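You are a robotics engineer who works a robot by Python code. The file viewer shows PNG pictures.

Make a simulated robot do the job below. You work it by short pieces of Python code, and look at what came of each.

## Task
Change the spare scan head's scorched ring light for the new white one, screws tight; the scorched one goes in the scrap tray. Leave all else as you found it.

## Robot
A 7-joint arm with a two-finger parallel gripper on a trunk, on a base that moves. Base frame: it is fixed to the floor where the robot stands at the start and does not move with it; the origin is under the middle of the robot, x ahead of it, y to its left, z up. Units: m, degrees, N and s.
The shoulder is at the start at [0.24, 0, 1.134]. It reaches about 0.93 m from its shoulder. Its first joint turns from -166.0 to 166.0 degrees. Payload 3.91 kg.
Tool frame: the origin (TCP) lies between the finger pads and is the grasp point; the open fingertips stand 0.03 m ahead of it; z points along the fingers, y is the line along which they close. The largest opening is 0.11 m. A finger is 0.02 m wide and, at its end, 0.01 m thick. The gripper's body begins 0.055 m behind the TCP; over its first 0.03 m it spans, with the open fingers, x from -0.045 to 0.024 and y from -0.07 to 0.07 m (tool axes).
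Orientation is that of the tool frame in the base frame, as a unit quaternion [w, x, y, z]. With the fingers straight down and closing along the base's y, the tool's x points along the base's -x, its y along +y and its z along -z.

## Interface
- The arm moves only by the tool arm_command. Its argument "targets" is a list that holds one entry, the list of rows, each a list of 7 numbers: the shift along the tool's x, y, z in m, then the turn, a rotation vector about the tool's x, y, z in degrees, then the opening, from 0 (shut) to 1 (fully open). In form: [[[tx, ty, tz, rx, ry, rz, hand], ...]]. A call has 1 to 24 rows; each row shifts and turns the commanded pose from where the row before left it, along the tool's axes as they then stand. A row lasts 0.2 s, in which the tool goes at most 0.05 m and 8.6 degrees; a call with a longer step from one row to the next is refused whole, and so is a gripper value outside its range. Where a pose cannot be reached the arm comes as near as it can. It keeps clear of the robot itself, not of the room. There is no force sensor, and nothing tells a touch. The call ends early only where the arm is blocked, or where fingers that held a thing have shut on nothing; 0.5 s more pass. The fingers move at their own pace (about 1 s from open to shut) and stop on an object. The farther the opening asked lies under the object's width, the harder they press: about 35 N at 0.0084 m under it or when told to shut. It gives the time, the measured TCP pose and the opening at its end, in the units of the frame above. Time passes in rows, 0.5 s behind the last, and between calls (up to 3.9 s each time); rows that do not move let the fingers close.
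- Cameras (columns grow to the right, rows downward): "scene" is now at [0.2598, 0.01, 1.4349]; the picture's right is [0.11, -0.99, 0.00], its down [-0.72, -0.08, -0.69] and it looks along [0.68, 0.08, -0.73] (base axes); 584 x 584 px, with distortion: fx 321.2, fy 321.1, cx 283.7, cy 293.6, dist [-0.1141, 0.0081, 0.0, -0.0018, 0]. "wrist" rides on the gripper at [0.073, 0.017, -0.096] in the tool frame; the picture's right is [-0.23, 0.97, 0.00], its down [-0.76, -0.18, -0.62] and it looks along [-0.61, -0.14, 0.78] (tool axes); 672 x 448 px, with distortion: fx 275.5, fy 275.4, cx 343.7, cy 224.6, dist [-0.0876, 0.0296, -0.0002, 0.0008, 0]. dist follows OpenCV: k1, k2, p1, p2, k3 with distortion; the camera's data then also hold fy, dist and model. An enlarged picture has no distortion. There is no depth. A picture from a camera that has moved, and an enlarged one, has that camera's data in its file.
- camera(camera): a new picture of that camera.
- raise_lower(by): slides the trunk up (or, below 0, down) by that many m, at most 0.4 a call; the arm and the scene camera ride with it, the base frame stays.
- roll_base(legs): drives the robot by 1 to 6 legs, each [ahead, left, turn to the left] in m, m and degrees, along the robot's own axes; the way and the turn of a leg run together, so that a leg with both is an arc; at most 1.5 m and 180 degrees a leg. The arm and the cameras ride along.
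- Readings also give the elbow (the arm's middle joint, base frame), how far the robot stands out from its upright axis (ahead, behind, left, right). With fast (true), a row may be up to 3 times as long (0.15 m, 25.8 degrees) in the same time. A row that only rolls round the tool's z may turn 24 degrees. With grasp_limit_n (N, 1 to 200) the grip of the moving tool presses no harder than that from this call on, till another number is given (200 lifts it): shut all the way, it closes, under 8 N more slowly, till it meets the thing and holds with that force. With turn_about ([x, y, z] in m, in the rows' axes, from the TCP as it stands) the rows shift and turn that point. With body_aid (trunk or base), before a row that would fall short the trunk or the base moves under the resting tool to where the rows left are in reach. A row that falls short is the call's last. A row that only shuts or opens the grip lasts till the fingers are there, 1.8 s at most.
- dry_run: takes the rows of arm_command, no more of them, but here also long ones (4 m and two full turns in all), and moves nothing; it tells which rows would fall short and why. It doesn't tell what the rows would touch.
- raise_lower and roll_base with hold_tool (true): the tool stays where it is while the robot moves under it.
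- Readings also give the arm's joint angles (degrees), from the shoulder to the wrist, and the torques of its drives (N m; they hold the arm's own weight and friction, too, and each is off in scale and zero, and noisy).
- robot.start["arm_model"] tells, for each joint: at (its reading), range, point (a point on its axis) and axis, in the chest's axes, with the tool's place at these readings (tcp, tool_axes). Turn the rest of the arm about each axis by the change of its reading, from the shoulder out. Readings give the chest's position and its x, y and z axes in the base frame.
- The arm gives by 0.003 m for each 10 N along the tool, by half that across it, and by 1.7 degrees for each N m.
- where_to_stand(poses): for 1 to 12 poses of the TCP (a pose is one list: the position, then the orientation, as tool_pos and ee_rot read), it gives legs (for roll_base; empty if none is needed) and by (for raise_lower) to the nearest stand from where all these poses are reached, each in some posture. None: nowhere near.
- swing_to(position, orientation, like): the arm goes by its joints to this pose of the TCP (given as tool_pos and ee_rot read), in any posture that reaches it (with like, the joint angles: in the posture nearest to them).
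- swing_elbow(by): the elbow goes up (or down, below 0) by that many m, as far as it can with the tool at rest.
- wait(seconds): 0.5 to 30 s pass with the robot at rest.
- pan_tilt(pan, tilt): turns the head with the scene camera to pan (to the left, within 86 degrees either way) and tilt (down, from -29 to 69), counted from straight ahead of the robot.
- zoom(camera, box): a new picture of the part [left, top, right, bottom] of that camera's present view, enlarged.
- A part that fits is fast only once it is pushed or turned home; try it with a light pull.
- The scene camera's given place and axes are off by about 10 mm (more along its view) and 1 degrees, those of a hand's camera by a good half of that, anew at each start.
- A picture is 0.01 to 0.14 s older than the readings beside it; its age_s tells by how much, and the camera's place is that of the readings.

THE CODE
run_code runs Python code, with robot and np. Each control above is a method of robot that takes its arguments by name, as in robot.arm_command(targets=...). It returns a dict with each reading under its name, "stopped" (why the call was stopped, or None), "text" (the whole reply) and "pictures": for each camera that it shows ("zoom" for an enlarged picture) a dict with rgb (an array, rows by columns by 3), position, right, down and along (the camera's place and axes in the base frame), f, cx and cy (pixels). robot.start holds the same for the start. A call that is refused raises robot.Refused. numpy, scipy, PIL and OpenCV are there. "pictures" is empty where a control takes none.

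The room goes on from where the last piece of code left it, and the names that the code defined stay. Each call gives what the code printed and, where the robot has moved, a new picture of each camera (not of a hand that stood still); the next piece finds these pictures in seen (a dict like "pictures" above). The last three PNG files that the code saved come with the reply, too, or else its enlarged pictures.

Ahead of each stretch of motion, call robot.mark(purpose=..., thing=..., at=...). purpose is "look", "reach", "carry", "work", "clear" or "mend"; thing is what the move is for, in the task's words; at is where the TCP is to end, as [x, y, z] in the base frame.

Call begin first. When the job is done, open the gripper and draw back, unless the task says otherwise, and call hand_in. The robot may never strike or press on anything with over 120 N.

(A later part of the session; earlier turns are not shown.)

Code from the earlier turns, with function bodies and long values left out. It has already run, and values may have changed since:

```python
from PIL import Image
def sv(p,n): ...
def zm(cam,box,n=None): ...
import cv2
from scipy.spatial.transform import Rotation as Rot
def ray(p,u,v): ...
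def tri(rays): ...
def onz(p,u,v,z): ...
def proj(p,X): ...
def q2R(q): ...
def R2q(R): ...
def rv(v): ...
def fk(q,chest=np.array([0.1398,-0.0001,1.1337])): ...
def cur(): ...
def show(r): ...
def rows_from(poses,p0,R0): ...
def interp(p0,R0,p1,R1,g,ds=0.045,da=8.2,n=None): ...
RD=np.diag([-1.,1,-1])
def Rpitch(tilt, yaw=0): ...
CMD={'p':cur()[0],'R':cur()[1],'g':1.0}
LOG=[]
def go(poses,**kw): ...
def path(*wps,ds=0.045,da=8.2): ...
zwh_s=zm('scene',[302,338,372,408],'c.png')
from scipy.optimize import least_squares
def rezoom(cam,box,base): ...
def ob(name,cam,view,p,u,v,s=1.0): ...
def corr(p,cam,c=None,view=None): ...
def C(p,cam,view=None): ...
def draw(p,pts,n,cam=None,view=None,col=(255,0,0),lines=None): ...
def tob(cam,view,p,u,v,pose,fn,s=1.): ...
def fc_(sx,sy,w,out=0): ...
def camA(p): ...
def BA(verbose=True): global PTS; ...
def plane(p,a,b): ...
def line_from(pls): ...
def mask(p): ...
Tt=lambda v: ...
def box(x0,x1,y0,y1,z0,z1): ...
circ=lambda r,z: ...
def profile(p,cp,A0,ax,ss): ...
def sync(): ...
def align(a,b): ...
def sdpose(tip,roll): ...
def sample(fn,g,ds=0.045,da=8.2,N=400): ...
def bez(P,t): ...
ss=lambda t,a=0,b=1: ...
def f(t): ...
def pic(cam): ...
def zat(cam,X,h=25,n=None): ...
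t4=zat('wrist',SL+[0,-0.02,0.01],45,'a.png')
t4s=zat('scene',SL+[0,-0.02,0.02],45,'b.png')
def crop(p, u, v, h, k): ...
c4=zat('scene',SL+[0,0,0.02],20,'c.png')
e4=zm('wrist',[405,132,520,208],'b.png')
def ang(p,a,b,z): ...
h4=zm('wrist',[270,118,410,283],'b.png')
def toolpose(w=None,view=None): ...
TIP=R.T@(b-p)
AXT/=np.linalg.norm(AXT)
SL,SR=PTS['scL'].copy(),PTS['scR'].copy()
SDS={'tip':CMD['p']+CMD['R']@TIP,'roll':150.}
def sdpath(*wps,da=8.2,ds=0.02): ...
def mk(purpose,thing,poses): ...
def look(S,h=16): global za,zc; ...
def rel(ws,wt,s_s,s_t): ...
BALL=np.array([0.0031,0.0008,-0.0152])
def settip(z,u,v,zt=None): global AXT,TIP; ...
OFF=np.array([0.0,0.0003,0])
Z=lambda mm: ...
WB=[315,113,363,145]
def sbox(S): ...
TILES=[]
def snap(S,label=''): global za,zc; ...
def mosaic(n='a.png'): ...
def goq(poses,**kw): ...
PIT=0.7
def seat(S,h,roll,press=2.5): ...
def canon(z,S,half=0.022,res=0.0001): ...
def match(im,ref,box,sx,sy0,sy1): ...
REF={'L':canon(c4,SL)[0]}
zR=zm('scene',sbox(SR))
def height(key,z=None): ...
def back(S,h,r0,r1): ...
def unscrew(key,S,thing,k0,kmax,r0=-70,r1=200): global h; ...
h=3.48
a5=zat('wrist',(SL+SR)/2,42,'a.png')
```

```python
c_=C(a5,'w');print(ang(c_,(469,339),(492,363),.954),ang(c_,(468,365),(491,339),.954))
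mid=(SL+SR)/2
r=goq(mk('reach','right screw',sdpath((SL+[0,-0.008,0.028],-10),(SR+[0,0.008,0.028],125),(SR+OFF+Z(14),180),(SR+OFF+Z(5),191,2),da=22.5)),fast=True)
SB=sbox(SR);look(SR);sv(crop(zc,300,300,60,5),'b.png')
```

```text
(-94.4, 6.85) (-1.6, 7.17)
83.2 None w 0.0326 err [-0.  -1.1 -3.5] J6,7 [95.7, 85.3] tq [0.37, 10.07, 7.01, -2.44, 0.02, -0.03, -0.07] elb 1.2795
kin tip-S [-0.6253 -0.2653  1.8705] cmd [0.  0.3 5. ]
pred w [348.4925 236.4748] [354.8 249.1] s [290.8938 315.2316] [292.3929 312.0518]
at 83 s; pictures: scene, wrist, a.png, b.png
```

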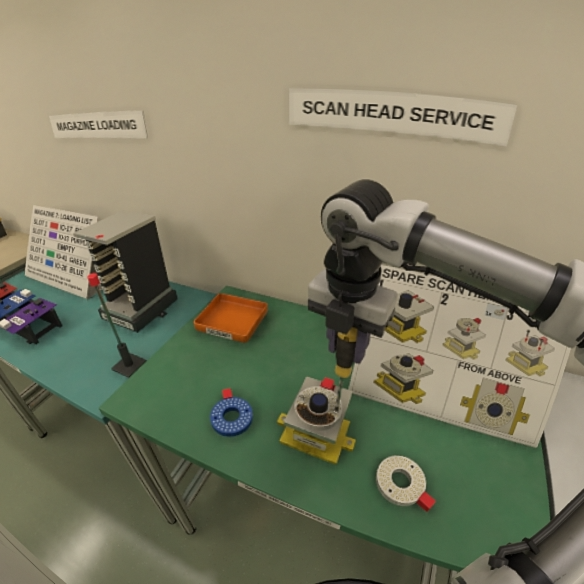

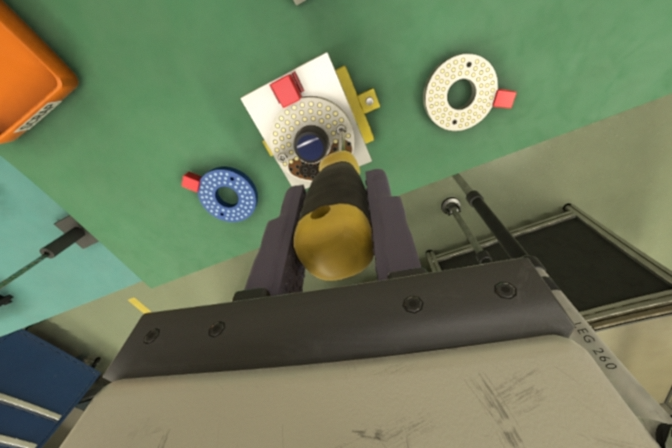

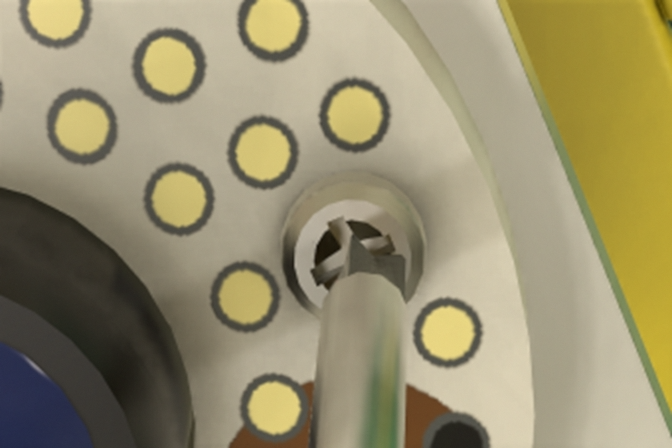

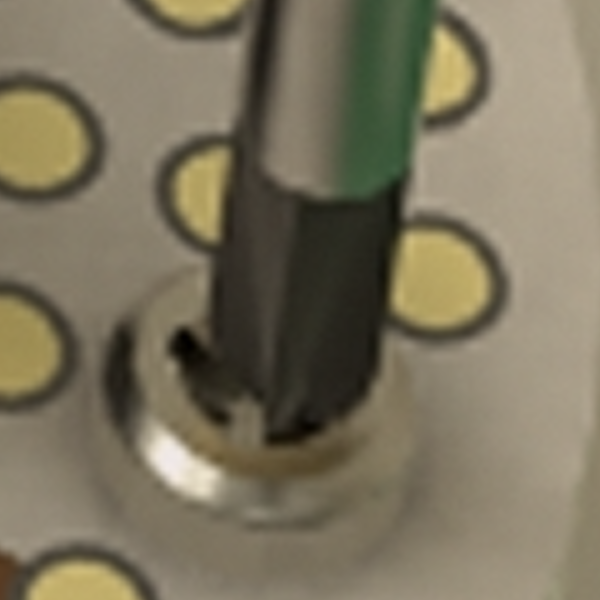

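```python
for l in LOG[-22:]:
    pf,Rf,_=fk(l['joint angles'],np.array(l['chest position']))
    print(l['clock'],l['tool_pos'],l['chest position'],l['trunk travel left (down, up)'],((pf-l['tool_pos'])*1000).round(1),l['robot x, y, heading'])
print(r['text'])
```

```text
11.2 [0.5266, 0.553, 0.9664] [0.1407, 0.0011, 1.136] [-0.649, 0.033] [0.6 1.2 1.6] [0.0025, 0.0036, 0.1]
16.0 [0.6154, 0.1651, 1.1644] [0.1397, 0.0, 1.1332] [-0.649, 0.033] [-0.5 -0.5  1.5] [0.0025, 0.0036, 0.1]
17.9 [0.6183, 0.1635, 1.13] [0.1397, -0.0003, 1.1332] [-0.649, 0.033] [-1.4 -1.2 -0.2] [0.0025, 0.0036, 0.1]
19.2 [0.6153, 0.1658, 1.1233] [0.1393, -0.0004, 1.1334] [-0.649, 0.033] [-0.5 -0.7  0.2] [0.0025, 0.0036, 0.1]
21.7 [0.615, 0.1626, 1.124] [0.1391, -0.0001, 1.1352] [-0.649, 0.033] [-0.4  0.7  0.6] [0.0025, 0.0036, 0.1]
27.0 [0.6196, 0.1657, 1.1244] [0.1402, 0.0, 1.134] [-0.649, 0.033] [ 0.2 -0.2 -0.5] [0.0025, 0.0036, 0.1]
30.5 [0.6162, 0.1648, 1.1294] [0.1405, 0.0002, 1.1339] [-0.649, 0.033] [-0.1 -0.1 -0.3] [0.0025, 0.0036, 0.1]
34.6 [0.6187, 0.166, 1.125] [0.1401, -0.0005, 1.1344] [-0.649, 0.033] [-0.1 -0.7  0.7] [0.0025, 0.0036, 0.1]
38.5 [0.6165, 0.1648, 1.125] [0.14, -0.0004, 1.1348] [-0.649, 0.033] [-0.4  0.2  0.9] [0.0025, 0.0036, 0.1]
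42.0 [0.6175, 0.1648, 1.125] [0.1396, 0.0001, 1.1359] [-0.649, 0.033] [0.7 0.4 1.2] [0.0025, 0.0036, 0.1]
46.0 [0.6159, 0.1639, 1.126] [0.1389, -0.0006, 1.1345] [-0.649, 0.033] [-0.8  1.2 -0.2] [0.0025, 0.0036, 0.1]
49.5 [0.6188, 0.1655, 1.1256] [0.1389, -0.0006, 1.1344] [-0.649, 0.033] [-0.9 -0.7  0.6] [0.0025, 0.0036, 0.1]
53.7 [0.6163, 0.1664, 1.1269] [0.1389, -0.0005, 1.1347] [-0.649, 0.033] [-1.4 -0.7 -0.4] [0.0025, 0.0036, 0.1]
57.2 [0.6177, 0.1657, 1.1275] [0.1387, -0.0007, 1.1341] [-0.649, 0.033] [-0.3 -0.3 -0.5] [0.0025, 0.0036, 0.1]
61.0 [0.6157, 0.1657, 1.1267] [0.1391, -0.0006, 1.1347] [-0.649, 0.033] [-0.3 -0.4 -0.3] [0.0025, 0.0036, 0.1]
64.4 [0.6184, 0.1658, 1.1281] [0.1398, 0.0007, 1.1334] [-0.649, 0.033] [ 0.1  0.5 -0.8] [0.0025, 0.0036, 0.1]
68.2 [0.6157, 0.1652, 1.129] [0.1392, -0.0008, 1.135] [-0.649, 0.033] [-0.1 -1.  -0.7] [0.0025, 0.0036, 0.1]
71.7 [0.6178, 0.1656, 1.1281] [0.1391, -0.0009, 1.1354] [-0.649, 0.033] [-0.2 -1.1  0.7] [0.0025, 0.0036, 0.1]
75.6 [0.6145, 0.1651, 1.1293] [0.139, -0.0008, 1.1349] [-0.649, 0.033] [ 0.1 -0.8 -0.9] [0.0025, 0.0036, 0.1]
79.0 [0.6175, 0.1646, 1.1283] [0.1393, -0.0008, 1.1346] [-0.649, 0.033] [-0.6  0.   0.8] [0.0025, 0.0036, 0.1]
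80.2 [0.6185, 0.1642, 1.1439] [0.1397, -0.0006, 1.1346] [-0.649, 0.033] [-0.7 -0.8  0.7] [0.0025, 0.0036, 0.1]
83.2 [0.6152, 0.095, 1.1255] [0.1397, -0.0006, 1.1345] [-0.649, 0.033] [-0.1  0.2  0.9] [0.0025, 0.0036, 0.1]
clock: 83.2
tool_pos: [0.6152, 0.095, 1.1255]
ee_rot: [0.014, 0.994, -0.095, 0.047]
width: 0.0326
joint angles: [50.7, 112.0, -69.6, 120.3, -66.4, 95.7, 85.3]
joint torques: [0.37, 10.07, 7.01, -2.44, 0.02, -0.03, -0.07]
elbow: [0.4746, -0.2327, 1.2795]
joints allow a turn about the tool's z of: [90.0, -260.0]
trunk travel left (down, up): [-0.649, 0.033]
robot x, y, heading: [0.0025, 0.0036, 0.1]
stands out: [0.701, 0.34, 0.34, 0.34]
chest position: [0.1397, -0.0006, 1.1345]
chest axes: [[1.0, 0.0, -0.0001], [0.0, 1.0, 0.0], [0.0001, 0.0, 1.0]]
head pan, tilt: [24.0, 34.0]
at 83 s; pictures: none, as the robot has not moved
```

```python
def rebias(gain=(0.4,0.4,0.7)):
    e=((cur()[0]+toolpose()[0])/2-CMD['p'])*np.array(gain);CMD['p']=CMD['p']+e;SDS['tip']=SDS['tip']+e;print('rebias',(e*1000).round(1))
rebias((0.4,0.4,0.9));h=0
r=goq(mk('work','right screw',sdpath((SR+OFF+Z(1),191,1),(SR+OFF+Z(-4),191,3),(SR+OFF+Z(-4),150))))
snap(SR,'a')
r=goq(mk('work','right screw',sdpath((SR+OFF+Z(-2),-55),da=18)),fast=True);snap(SR,'end1');print(height('R'));mosaic()
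```

```text
rebias [-0.2 -0.3 -3. ]
85.4 None w 0.0326 err [0.7 0.9 3.5] J6,7 [98.6, 46.2] tq [0.34, 8.47, 3.78, -0.16, 0.24, 0.05, -0.06] elb 1.2362
88.2 None w 0.0326 err [-1.5 -0.4  3.1] J6,7 [105.4, -159.7] tq [0.6, 9.45, 5.96, -1.3, 0.37, -0.06, -0.06] elb 1.2474
(0.51, -1, 0.99, 0.91)
at 88 s; pictures: scene, wrist, a.png
```

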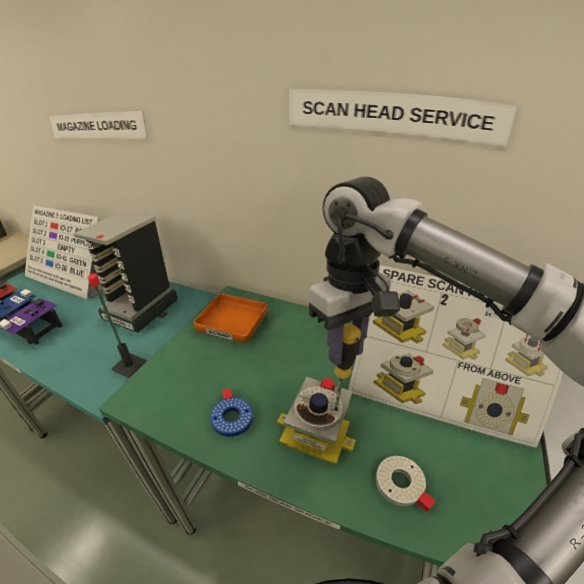

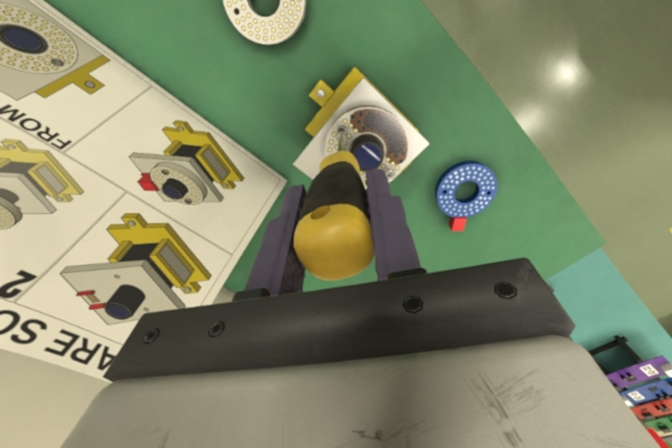

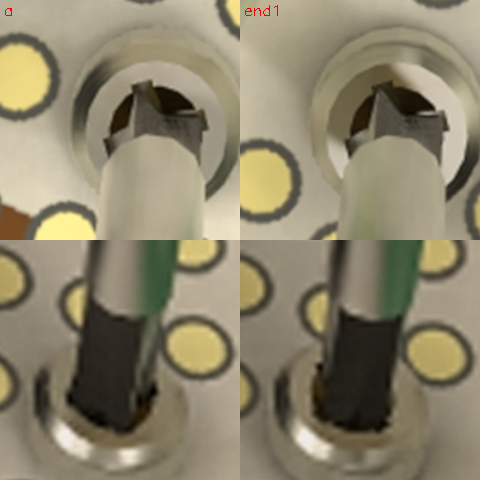

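```python
def snap(S,label=''):
    global za,zc
    za=zm('wrist',WB);zc=zm('scene',SB)
    a=crop(za,*WC,100,1.2)['rgb'];c=crop(zc,295,300,48,2.5)['rgb']
    t=np.vstack([a,c]).copy();cv2.putText(t,label,(3,15),0,0.5,(255,0,0),1);TILES.append(t)
WC=(380,252);PIT=0.75
def unscrew(key,S,thing,k0,kmax,r0=-70,r1=200):
    global h
    for k in range(k0,kmax+1):
        r=goq(mk('work',thing,back(S,h,r0,r1)),fast=True);snap(S,'hover%d'%k);rebias((0.3,0.3,0.5))
        r=goq(mk('work',thing,seat(S,h,r1)+sdpath((S+OFF+Z(min(h+PIT,5.1)-2.5),r0),da=18)),fast=True);snap(S,'end%d'%k);m=height(key);print(k,m)
        dh=m[0]-h;h=m[0]
        if dh<0.42 or dh>1.2 or m[3]<0.8: print('stop',dh);break
    mosaic()
h=0.6
unscrew('R',SR,'right screw',2,4,-55,215)
```

```text
91.6 None w 0.0326 err [-0.1 -0.3  0.1] J6,7 [99.1, 110.2] tq [0.21, 10.22, 7.65, -2.37, -0.17, 0.0, -0.01] elb 1.2766
rebias [-0.1  0.  -0. ]
95.8 None w 0.0326 err [-1.7 -0.9  1.5] J6,7 [107.4, -159.4] tq [-0.37, 9.22, 5.3, -0.96, 0.4, -0.35, -0.04] elb 1.2383
2 (1.19, 0, 0.99, 0.83)
99.3 None w 0.0326 err [-0.3  0.5 -0.5] J6,7 [97.2, 109.1] tq [0.32, 10.38, 7.19, -2.52, -0.14, -0.12, 0.0] elb 1.2882
rebias [-0.1  0.1 -0.5]
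103.4 None w 0.0326 err [-0.8 -1.3  4.6] J6,7 [105.6, -160.3] tq [1.33, 8.54, 2.9, 0.2, -0.16, 0.24, -0.05] elb 1.2481
3 (2.05, -1, 0.99, 0.92)
106.8 None w 0.0326 err [-1.   0.1 -0.1] J6,7 [99.1, 110.1] tq [0.14, 10.59, 7.13, -2.34, -0.16, -0.14, -0.04] elb 1.2785
rebias [-0.5  0.  -0.3]
110.9 None w 0.0326 err [-0.8  0.3  5.8] J6,7 [107.2, -159.3] tq [1.34, 8.34, 2.76, -0.01, -0.15, 0.23, -0.02] elb 1.2398
4 (2.73, -1, 0.99, 0.89)
at 111 s; pictures: scene, wrist, a.png
```

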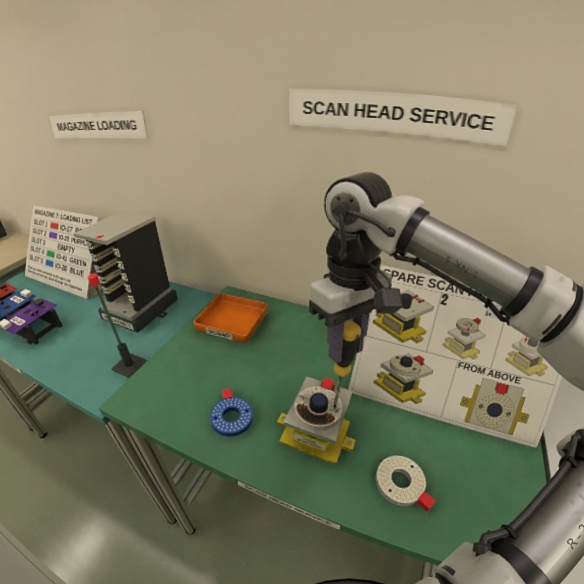

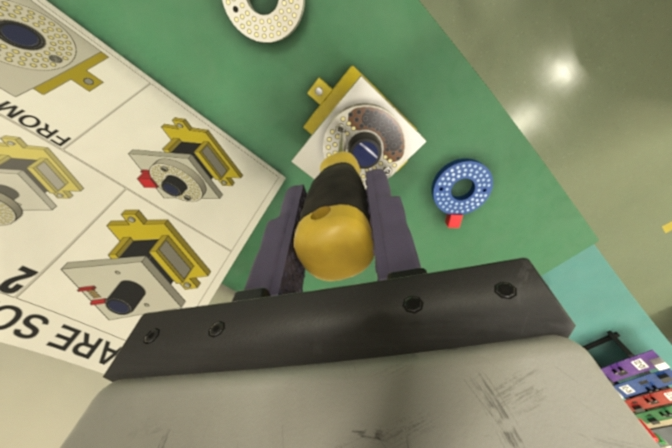

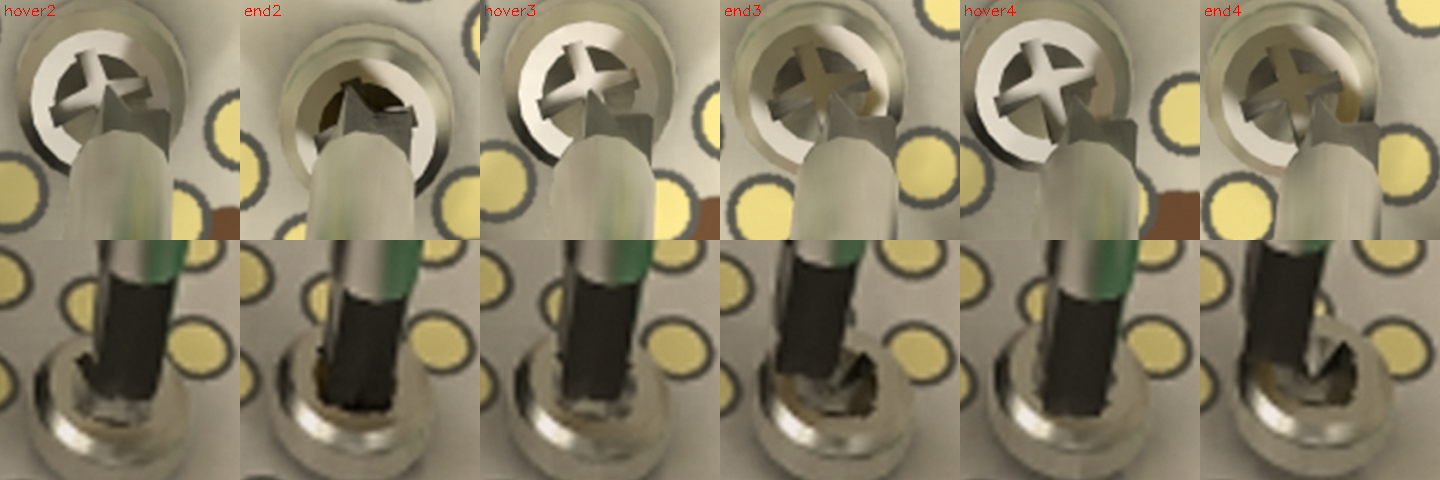

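```python
def t2z(u,v): return WC[0]-100+u/1.2,WC[1]-100+v/1.2
def newtip(u,v):
    global WC
    settip(za,*t2z(u,v));SDS['tip']=CMD['p']+CMD['R']@TIP;WC=tuple(int(x) for x in t2z(u,v))
newtip(140,135)
r=goq(mk('work','right screw',back(SR,h,-55,215)),fast=True);snap(SR,'hover5');print(height('R'));mosaic()
```

```text
TIP [-0.0173 -0.001   0.1741]
114.3 None w 0.0326 err [-0.1  0.1  0.6] J6,7 [97.0, 109.2] tq [0.7, 9.47, 7.13, -3.02, -0.13, -0.06, -0.06] elb 1.2905
(2.9, -1, 0.99, 0.92)
at 114 s; pictures: scene, wrist, a.png
```

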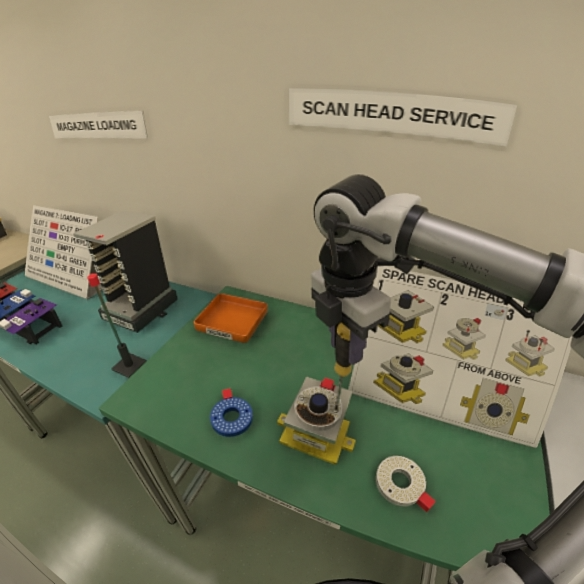

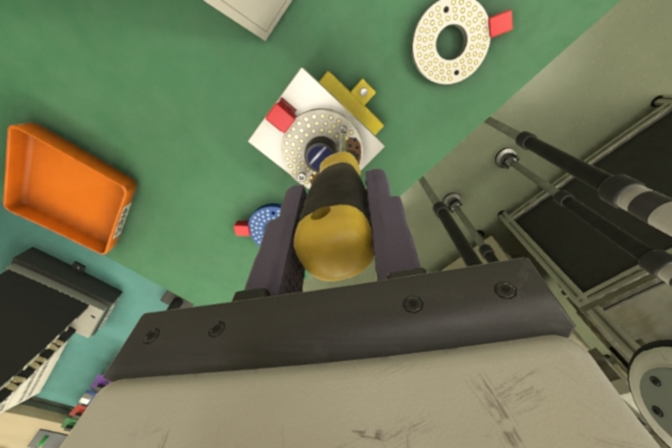

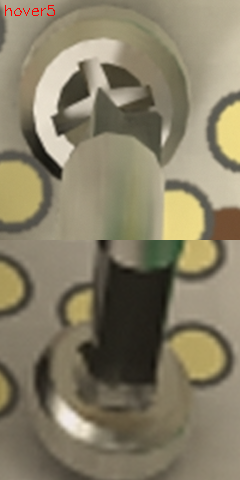

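```python
TIP=TIP+[0,0.0005,0];SDS['tip']=CMD['p']+CMD['R']@TIP;h=2.85
def stroke(key,S,thing,k,r0,r1):
    global h
    r=goq(mk('work',thing,seat(S,h,r1)+sdpath((S+OFF+Z(min(h+PIT,5.1)-2.3),r0),da=18)),fast=True);snap(S,'end%d'%k);m=height(key);print(k,m);h=m[0]
stroke('R',SR,'right screw',5,-55,215)
r=goq(mk('work','right screw',back(SR,h,-55,215)),fast=True);snap(SR,'hover6');mosaic()
```

```text
118.4 None w 0.0326 err [-0.3  0.3  1.3] J6,7 [106.7, -160.2] tq [0.95, 10.43, 6.14, -1.5, -0.13, 0.53, -0.04] elb 1.2466
5 (3.59, -1, 0.99, 0.87)
121.8 None w 0.0326 err [-0.8 -2.  -0.2] J6,7 [98.8, 109.9] tq [0.28, 10.64, 7.56, -2.82, -0.05, 0.01, -0.06] elb 1.2792
at 122 s; pictures: scene, wrist, a.png
```

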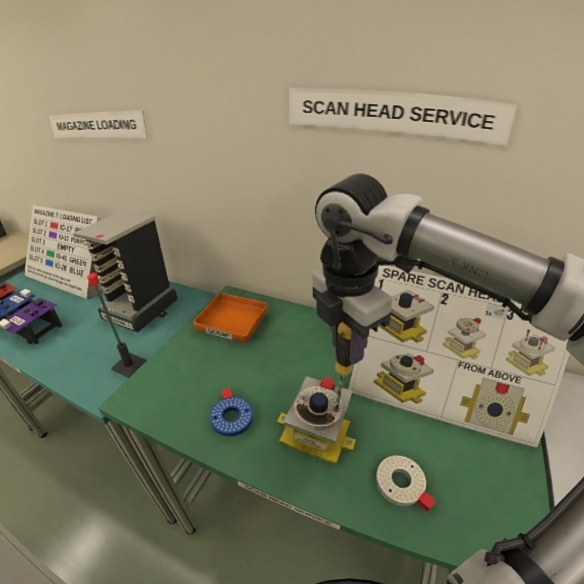

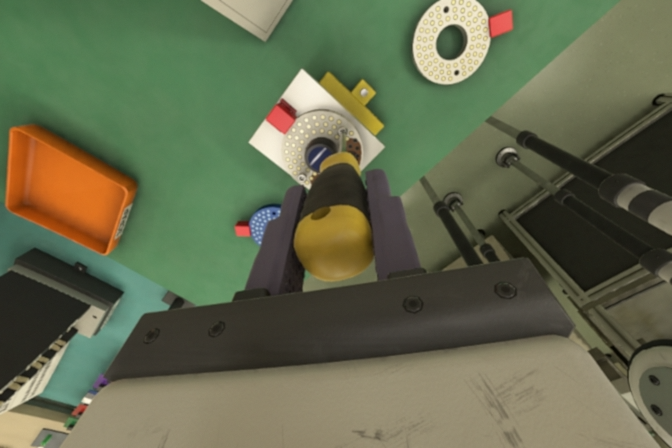

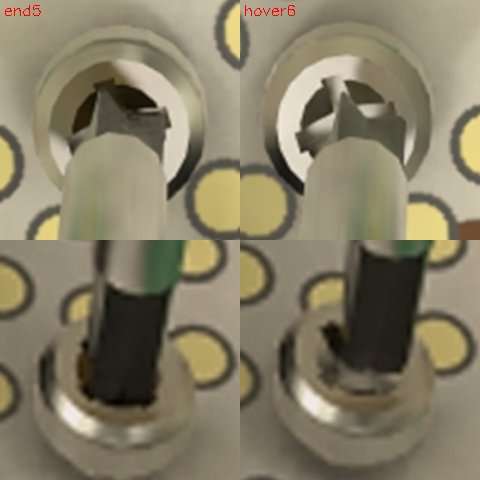

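```python
OFF=np.array([0,0.0012,0])
stroke('R',SR,'right screw',6,-55,215)
r=goq(mk('work','right screw',back(SR,h,-55,215)),fast=True);snap(SR,'hover7');mosaic()
```

```text
125.8 None w 0.0326 err [-0.4 -1.7  1.9] J6,7 [108.6, -159.3] tq [0.81, 10.21, 6.12, -1.09, -0.05, 0.19, -0.01] elb 1.2356
6 (4.43, -1, 0.99, 0.84)
129.2 None w 0.0326 err [-0.1 -0.8 -1.6] J6,7 [96.8, 108.9] tq [0.28, 10.22, 6.94, -2.76, -0.07, -0.15, 0.01] elb 1.2902
at 129 s; pictures: scene, wrist, a.png
```

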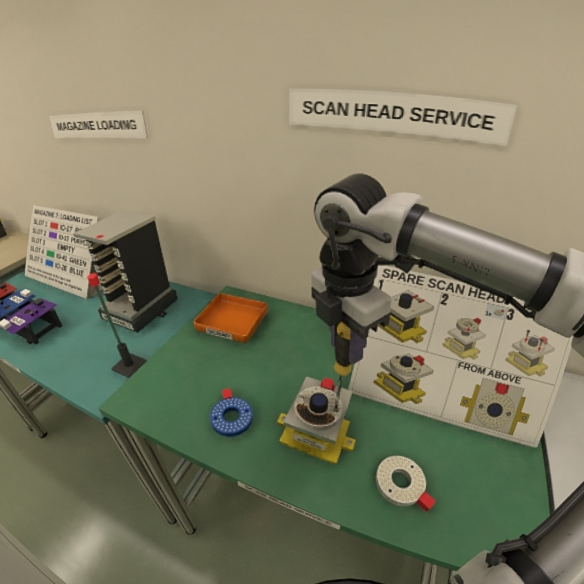

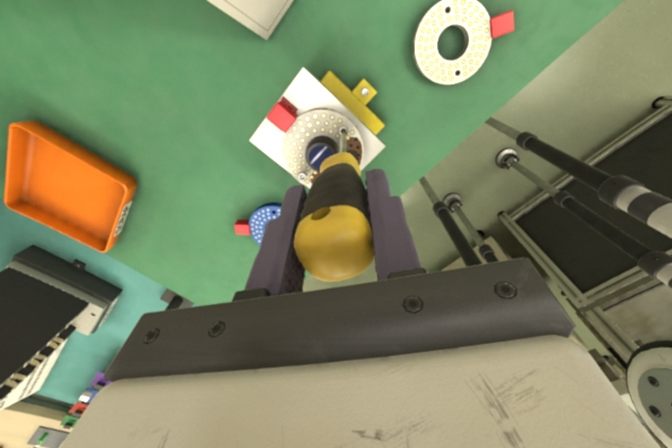

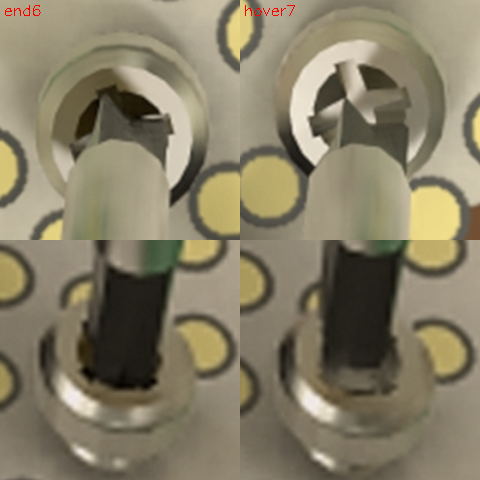

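```python
rebias((0,0,0.5))
stroke('R',SR,'right screw',7,-65,215);mosaic()
```

```text
rebias [-0.  -0.  -0.7]
133.4 None w 0.0326 err [-1.1 -1.6  1.1] J6,7 [108.8, -168.9] tq [0.33, 10.25, 6.35, -1.46, 0.15, 0.13, -0.03] elb 1.2384
7 (5.11, 2, 0.99, 0.82)
at 133 s; pictures: scene, wrist, a.png
```

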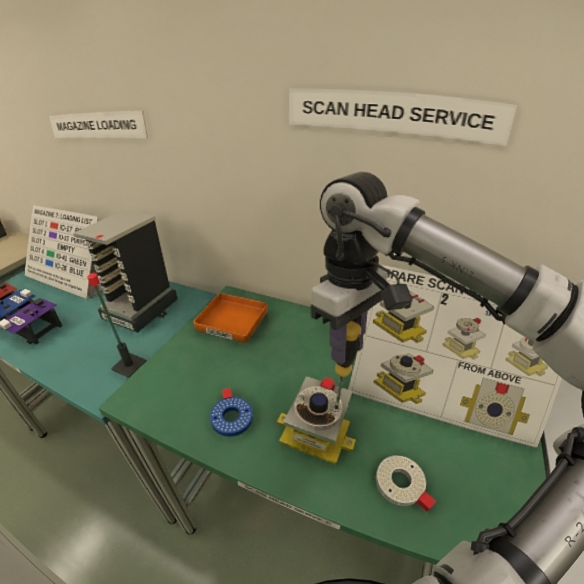

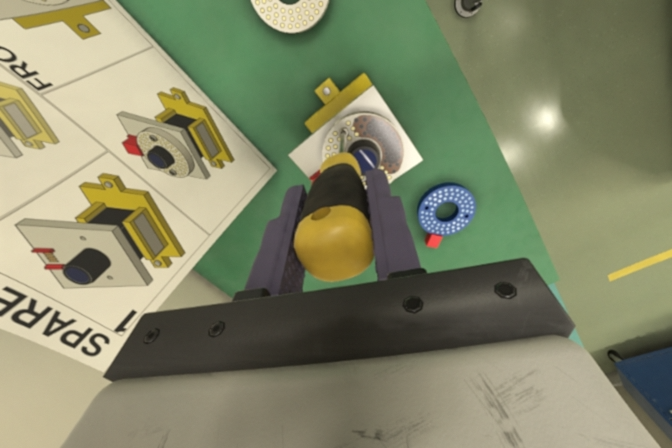

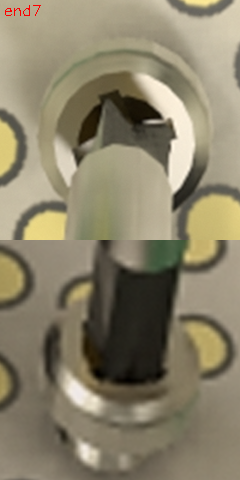

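```python
r=goq(mk('work','right screw',back(SR,h,-65,115)),fast=True);snap(SR,'hover8')
r=goq(mk('work','right screw',seat(SR,h,115,1.8)+sdpath((SR+OFF+Z(h-1.8),0),da=18)),fast=True);snap(SR,'end8');print(height('R'));mosaic()
```

```text
136.1 None w 0.0326 err [ 0.1 -1.6 -1.6] J6,7 [90.9, 5.5] tq [0.2, 10.28, 7.3, -2.58, -0.06, -0.34, -0.01] elb 1.2788
138.6 None w 0.0326 err [ 0.5 -1.   3.6] J6,7 [103.1, -107.8] tq [0.46, 8.82, 4.14, -0.35, 0.17, 0.09, 0.0] elb 1.2457
(4.44, 0, 0.99, 0.83)
at 139 s; pictures: scene, wrist, a.png
```

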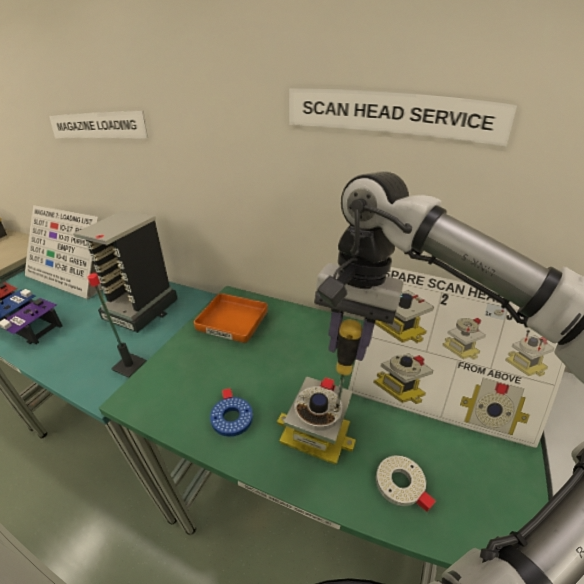

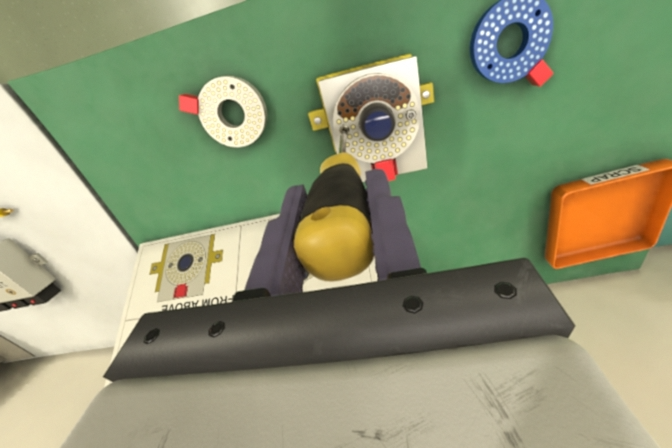

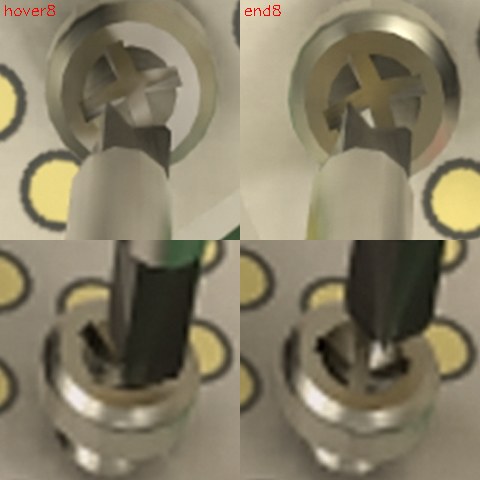

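```python
newtip(122,143)
h5=zm('wrist',[270,118,410,283],'b.png')
def ball(z):
    hsv=cv2.cvtColor(z['rgb'],cv2.COLOR_RGB2HSV);m=((hsv[...,0]>14)&(hsv[...,0]<34)&(hsv[...,1]>110)).astype(np.uint8);m[:215]=0;m[:,:200]=0;m[:,450:]=0
    c=max(cv2.findContours(m,cv2.RETR_EXTERNAL,cv2.CHAIN_APPROX_NONE)[0],key=cv2.contourArea);return cv2.boundingRect(c)
print(ball(h4),ball(h5))
print(AXT,np.degrees(np.arcsin(AXT[:2])))
def lay(pos31,yaw):
    R=Rpitch(3.4,yaw)@align(AXT,np.array([0,0,1.]));a0=BALL-AXT*BALL[2]/AXT[2]
    return np.array(pos31)-R@a0,R
PL,RL=lay([0.507,0.50,0.8675],5);print(PL)
p1,R1=sdpose(SR+OFF+Z(30),0)
print(robot.dry_run(targets=[rows_from([(p1,R1,0),(PL+[0,0,0.08],RL,0),(PL,RL,0),(PL,Rpitch(3.4,5),0)],CMD['p'],CMD['R'])])['text'])
```

```text
TIP [-0.0187 -0.0013  0.1741]
(211, 227, 218, 212) (212, 237, 214, 206)
[-0.1143 -0.0109  0.9934] [-6.5611 -0.6221]
[0.5073 0.4994 0.8688]
every row is in reach
at 139 s; pictures: scene, wrist, b.png
```

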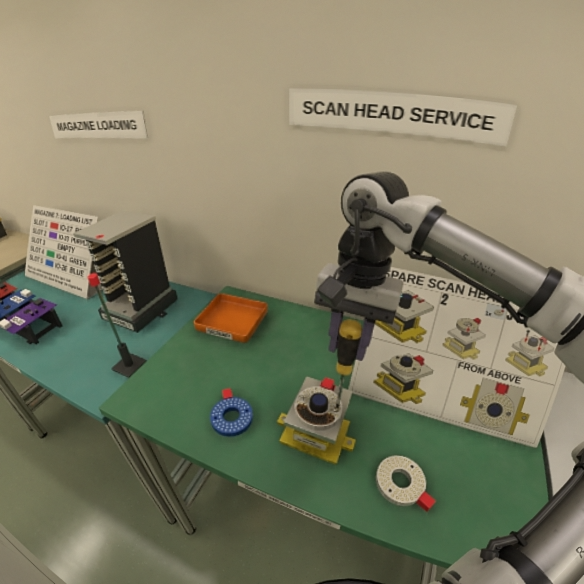

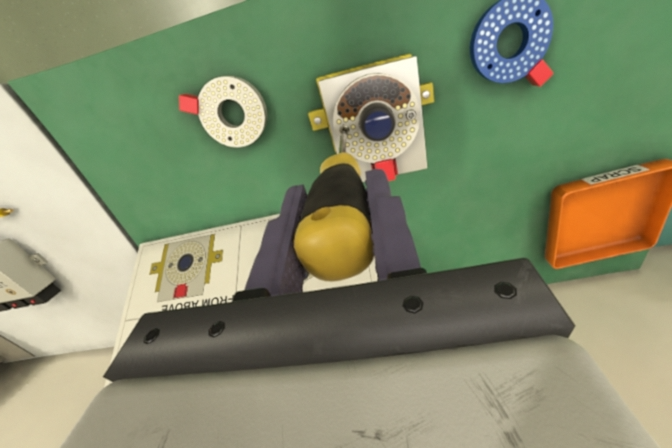

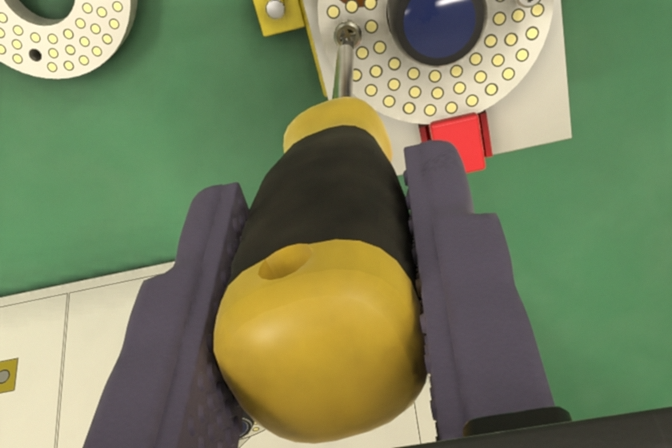

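```python
BALL=np.array([0.002,0.0003,-0.0155]);AXT=TIP-BALL;AXT/=np.linalg.norm(AXT)
CMD['p']=CMD['p']+np.array([0,-0.0012,-0.0012])
PL,RL=lay([0.507,0.50,0.8675],5)
p1,R1=CMD['p']+Z(32),CMD['R'];p2=PL+[0,0,0.03]
def slerp(R0,R1,t): return R0@Rot.from_rotvec(Rot.from_matrix(R0.T@R1).as_rotvec()*t).as_matrix()
f=lambda t:(bez([p1,p1+[0,0.1,0.04],p2+[0,-0.02,0.18],p2],t),slerp(R1,RL,ss(t,0.05,0.95)))
poses=path((CMD['p']+Z(10),R1,0),(p1,R1,0))+sample(f,0,ds=0.04)+interp(p2,RL,PL+Z(6),RL,0,ds=0.012)+interp(PL+Z(6),RL,PL+Z(0.5),RL,0,ds=0.003)
print(len(poses));print(np.array([np.r_[p,p+R@TIP,p+R@[0.09,0.02,-0.085]] for p,R,g in poses]))
r=go(mk('carry','screwdriver',poses))
```

```text
22
[[0.6182 0.0938 1.1363 0.6181 0.0942 0.9612 0.5379 0.1129 1.2307]
 [0.6182 0.0938 1.1583 0.6181 0.0942 0.9832 0.5379 0.1129 1.2527]
 [0.6149 0.1303 1.1657 0.6175 0.1309 0.9906 0.5331 0.1494 1.2588]
 [0.6078 0.1672 1.1645 0.6246 0.1684 0.9902 0.5187 0.1856 1.2507]
 [0.5991 0.2033 1.1584 0.6363 0.2055 0.9872 0.5003 0.2208 1.2336]
 [0.5898 0.2376 1.149  0.6495 0.241  0.9844 0.4818 0.254  1.2105]
 [0.5807 0.2687 1.1379 0.6619 0.2735 0.9828 0.4653 0.2842 1.1844]
 [0.5718 0.298  1.1252 0.673  0.3043 0.9824 0.451  0.3125 1.1559]
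 [0.5628 0.3262 1.1109 0.6822 0.3339 0.983  0.439  0.3398 1.1252]
 [0.5539 0.3537 1.0947 0.6893 0.3629 0.9839 0.4292 0.3665 1.0923]
 [0.5449 0.3808 1.076  0.6939 0.3914 0.9845 0.4216 0.3929 1.057 ]
 [0.5359 0.408  1.0542 0.6957 0.42   0.9835 0.4161 0.4195 1.0189]
 [0.527  0.4343 1.0287 0.6944 0.4476 0.979  0.4126 0.4453 0.9785]
 [0.5192 0.4577 1.0003 0.6909 0.4721 0.9689 0.4108 0.4685 0.9383]
 [0.5129 0.4774 0.9689 0.6865 0.4925 0.9511 0.4096 0.488  0.8986]
 [0.5086 0.4919 0.9345 0.6827 0.5073 0.9234 0.4081 0.5025 0.8602]
 [0.5071 0.4998 0.8978 0.6812 0.5152 0.8871 0.4068 0.5104 0.8233]
 [0.5071 0.4998 0.8898 0.6812 0.5152 0.8791 0.4068 0.5104 0.8153]
 [0.5071 0.4998 0.8818 0.6812 0.5152 0.8711 0.4068 0.5104 0.8073]
 [0.5071 0.4998 0.8738 0.6812 0.5152 0.8631 0.4068 0.5104 0.7993]
 [0.5071 0.4998 0.8711 0.6812 0.5152 0.8604 0.4068 0.5104 0.7965]
 [0.5071 0.4998 0.8683 0.6812 0.5152 0.8576 0.4068 0.5104 0.7938]]
stopped None; clock 143.4; tool_pos [0.506, 0.4997, 0.869]; ee_rot [0.644, -0.036, 0.764, 0.033]; width 0.0327; joint angles [-45.5, 96.1, -133.2, 95.5, -139.0, 111.1, -35.3]; joint torques [0.26, 16.59, 5.37, -0.91, -0.74, 1.02, 0.03]; elbow [0.4762, 0.2756, 1.1475]; chest position [0.1404, -0.0003, 1.136]; 
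err mm [-1.068  -0.1337  0.6946] deg [0.1674 0.1256 0.1227]
at 143 s; pictures: scene, wrist
```

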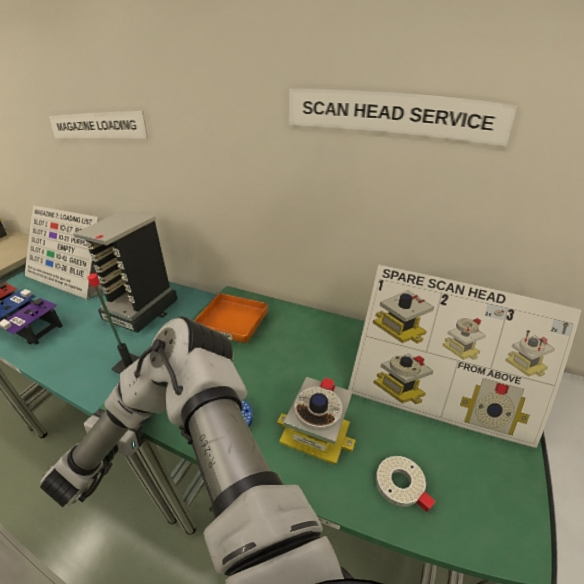

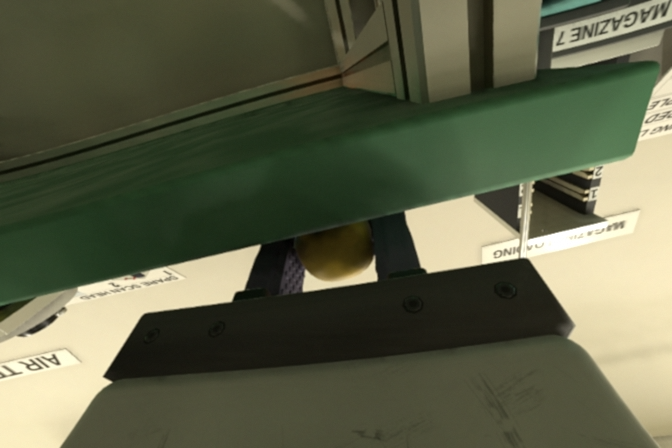

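```python
r=go(mk('clear','screwdriver',[(CMD['p']-Z(0.7),RL,0.45),(CMD['p']-Z(0.7),RL,0.45)]))
```

```text
stopped None; clock 144.4; tool_pos [0.506, 0.4997, 0.8691]; ee_rot [0.644, -0.036, 0.764, 0.034]; width 0.0499; joint angles [-45.5, 96.1, -133.2, 95.5, -139.0, 111.1, -35.3]; joint torques [0.47, 16.11, 5.34, -0.53, -0.58, 0.76, -0.01]; elbow [0.4742, 0.2771, 1.1504]; chest position [0.1403, -0.0004, 1.136]; 
err mm [-1.068  -0.1337  1.4946] deg [0.2548 0.1297 0.1965]
at 144 s; pictures: scene, wrist
```

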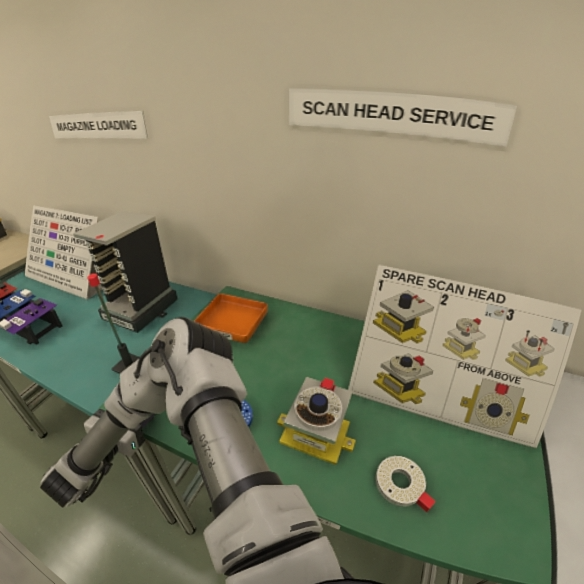

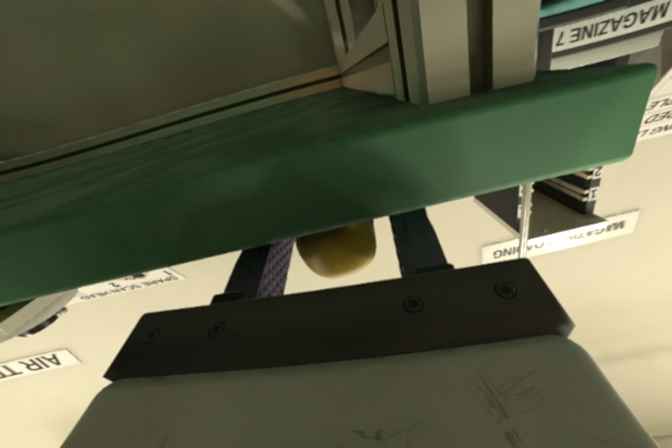

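```python
Rr=lambda roll:RD@rv([0,0,roll])
p1=CMD['p']+Z(45);R1=CMD['R'];pe=np.array([SL[0],SL[1],1.0])
f=lambda t:(bez([p1,p1+[0,-0.01,0.16],pe+[0,0.05,0.09],pe],t),slerp(R1,Rr(90),ss(t,0.03,0.97)))
poses=path((p1,R1,0.45,0.025))+sample(f,0.22,ds=0.04);print(len(poses))
r=go(mk('reach','left screw',poses))
a6=zat('wrist',(SL+SR)/2-Z(4),85,'a.png')
```

```text
19
stopped None; clock 148.7; tool_pos [0.6176, 0.1626, 1.0004]; ee_rot [-0.002, 0.707, 0.708, 0.002]; width 0.0246; joint angles [37.9, 97.2, -82.8, 120.8, -80.1, 92.1, -6.4]; joint torques [0.68, 11.73, 7.74, 0.03, -0.06, -0.14, -0.04]; elbow [0.5417, -0.1891, 1.1859]; chest position [0.1403, -0.0004, 1.1359]; 
err mm [ 0.4341 -0.6193  0.4   ] deg [ 0.3239 -0.      0.081 ]
at 149 s; pictures: scene, wrist, a.png
```

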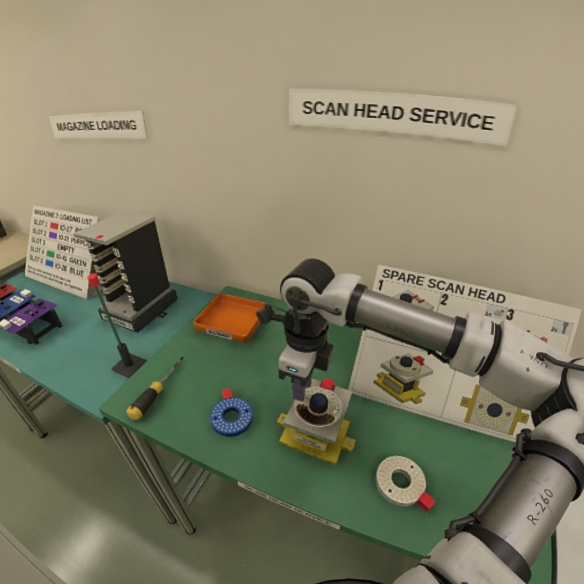

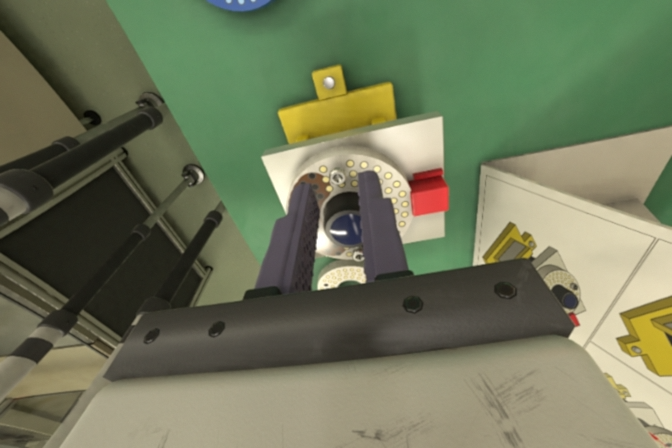

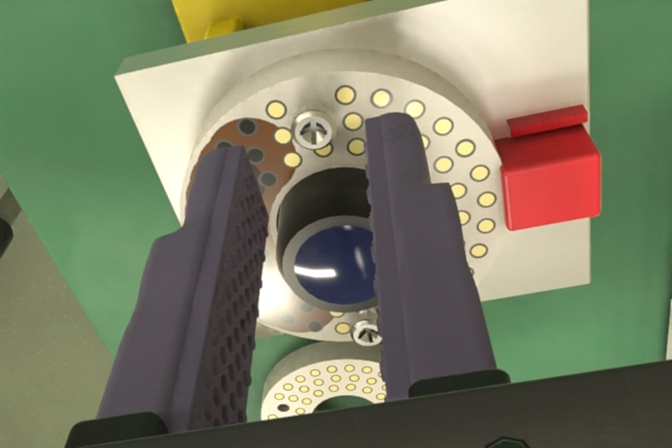

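```python
def leds(p):
    g=cv2.GaussianBlur(p['rgb'],(0,0),1).astype(int);m=((g[...,0]-g[...,2]>62)&(g[...,1]>150)&(g[...,2]>80)).astype(np.uint8)
    n,l,st,c=cv2.connectedComponentsWithStats(m);return [c[i] for i in range(1,n) if 40<st[i,4]<900]
cw=C(zwh_s,'s','S0');h1,h2=onz(cw,188,376,.863),onz(cw,315,171,.863);ctr=(h1+h2)/2;ey=(h2-h1)/np.linalg.norm(h2-h1);ex=np.cross(ey,[0,0,1]);print(np.linalg.norm(h2-h1),ctr,ex)
P=np.array([onz(cw,*c,.863)-ctr for c in leds(zwh_s)]);xy=np.c_[P@ex,P@ey]*1000
rr_=np.hypot(*xy.T);th=np.degrees(np.arctan2(xy[:,1],xy[:,0]))
for lo,hi in((0,28),(28,35),(35,45)):
    k=(rr_>lo)&(rr_<hi);print(k.sum(),rr_[k].mean().round(2),rr_[k].std().round(2),np.sort(th[k]).round(1))
print('outer',ang(cw,(73,262),(437,290),.863),'inner',ang(cw,(179,268),(329,276),.863),'hole',ang(cw,(175,376),(202,377),.863))
ct=C(t4,'w','W4');print('lens top',ang(ct,(334,262),(470,264),.9625))
zs=zm('scene',sbox(SR));sv(crop(zs,290,305,50,6),'b.png')
```

```text
0.06804050067691828 [ 0.5792 -0.0528  0.863 ] [-0.4625 -0.8866  0.    ]
18 25.03 0.17 [-170.6 -150.6 -130.5 -110.3  -90.1  -70.   -49.6  -29.5   -9.4   10.5   30.5   50.4   70.5   90.3  110.   130.   149.8  169.7]
20 32.03 0.17 [-172.2 -155.8 -139.4 -123.1 -106.6  -73.5  -57.   -40.6  -24.1   -7.6    8.5   25.    41.4   57.6   74.   106.5  122.8  139.   155.3  171.7]
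26 39.03 0.17 [-167.4 -154.7 -141.8 -128.9 -116.  -103.   -77.1  -64.2  -51.2  -38.3  -25.3  -12.5    0.4   13.2   26.1   38.9   51.7   64.6   77.3  103.   115.8
  128.7  141.4  154.2  167.   179.7]
outer (91.0, 90.15) inner (92.5, 37.22) hole (93.7, 6.51)
lens top (105.6, 31.8)
at 149 s; pictures: b.png
```

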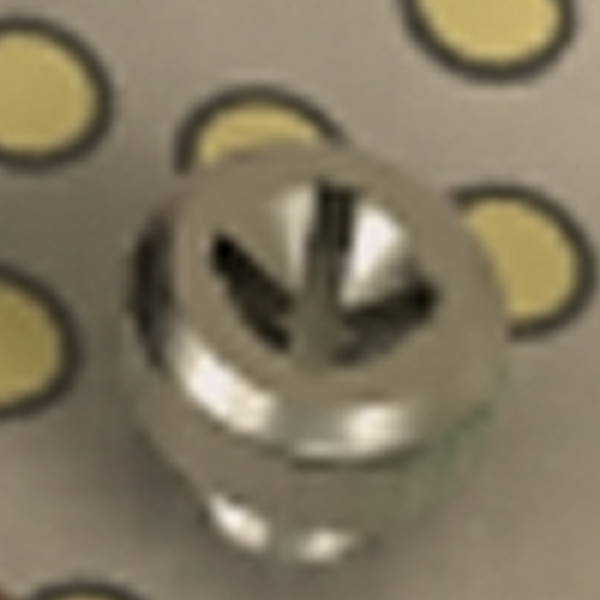

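```python
LED=np.array([(r*np.cos(np.radians(a)),r*np.sin(np.radians(a)),0) for r,As in((.025,[10+20*k for k in range(18)]),(.032,[90+360/22*k for k in range(22) if k%11]),(.039,[90+360/28*k for k in range(28) if k%14])) for a in As])
yy,xx=np.mgrid[-30:31,-30:31];rad=np.hypot(xx,yy);TPL=cv2.GaussianBlur(np.where((rad>19.5)&(rad<24.5),0,1).astype(np.float32),(0,0),1.2)
def pj(c,X):
    Y=(np.atleast_2d(X)-c['position'])@np.array([c['right'],c['down'],c['along']]).T;return np.c_[c['cx']+c['f']*Y[:,0]/Y[:,2],c['cy']+c['f']*Y[:,1]/Y[:,2]]
def rect(c,ctr,R,half=0.05,res=0.0001):
    n=int(round(2*half/res));src=np.float32(pj(c,[ctr+R@[a*half,b*half,0] for a,b in((-1,-1),(1,-1),(1,1),(-1,1))]))
    H=cv2.getPerspectiveTransform(src,np.float32([(0,0),(n,0),(n,n),(0,n)]));return cv2.warpPerspective(c['rgb'],H,(n,n),flags=cv2.INTER_CUBIC,borderMode=cv2.BORDER_CONSTANT),H
def ringfit(cs,ctr,yaw,verbose=True):
    if isinstance(cs,dict): cs=[cs]
    x=np.r_[ctr,0,0,yaw].astype(float);Rof=lambda x:rv([x[3],x[4],0])@rv([0,0,x[5]])
    for it,sr in enumerate((32,15,6)):
        ob_=[]
        for c in cs:
            im,H=rect(c,x[:3],Rof(x));M=cv2.matchTemplate(im[...,:2].mean(2).astype(np.float32),TPL,cv2.TM_CCOEFF_NORMED);ids=[];uv=[]
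            for i,L in enumerate(LED):
                u,v=np.round(L[:2]*1e4+500-30).astype(int);_,m,_,l=cv2.minMaxLoc(M[v-sr:v+sr+1,u-sr:u+sr+1])
                if m>0.7:
                    q=np.linalg.inv(H)@[u-sr+l[0]+30,v-sr+l[1]+30,1];ids.append(i);uv.append(q[:2]/q[2])
            if ids: ob_.append((c,ids,np.array(uv)))
        fun=lambda x:np.concatenate([(pj(c,x[:3]+LED[i]@Rof(x).T)-uv).ravel()/0.4 for c,i,uv in ob_]+[x[3:5]/0.3])
        R=least_squares(fun,x,loss='soft_l1',x_scale=[1e-3]*3+[1]*3);x=R.x
    if verbose: print('ring',x[:3],x[3:].round(2),'n',sum(len(o[1]) for o in ob_),'rms',round(float(np.sqrt(np.mean(R.fun**2))*0.4),2))
    return x[:3],Rof(x)
HC=np.array([*((SL+SR)/2)[:2],0.945]);WHC=np.array([0.5793,-0.0528,0.863])
c6=C(a6,'w');o_c,o_R=ringfit(c6,HC,0);ringfit(C(t4,'w','W4'),HC,0);ringfit(C(e4,'w','W4'),WHC,-117.5);ringfit(C(zwh_s,'s','S0'),WHC,-117.5);ringfit(C(t4s,'s','S4'),HC,0)
p,R=toolpose(a6);print('hole in tool',R.T@(o_c+o_R@[0,.034,0]-p),'head',R.T@(onz(c6,312,132,o_c[2]+0.0093)-p),'tool err',(p-CMD['p'])*1000)
```

```text
ring [0.6188 0.1291 0.9459] [ 0.04  0.01 -0.09] n 9 rms 0.12
ring [0.6171 0.1293 0.9467] [-0.01 -0.03 -0.07] n 32 rms 0.13
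ring [ 0.5796 -0.052   0.8648] [  -0.02   -0.12 -117.44] n 52 rms 0.14
ring [ 0.5787 -0.0527  0.8642] [   0.15    0.22 -117.44] n 64 rms 0.13
ring [0.6173 0.1293 0.9453] [ 0.05  0.14 -0.02] n 28 rms 0.09
hole in tool [-0.0002  0.      0.0539] head [ 0.0008 -0.0001  0.0446] tool err [ 1.5764 -0.2113 -0.229 ]
at 149 s; pictures: none, as the robot has not moved
```

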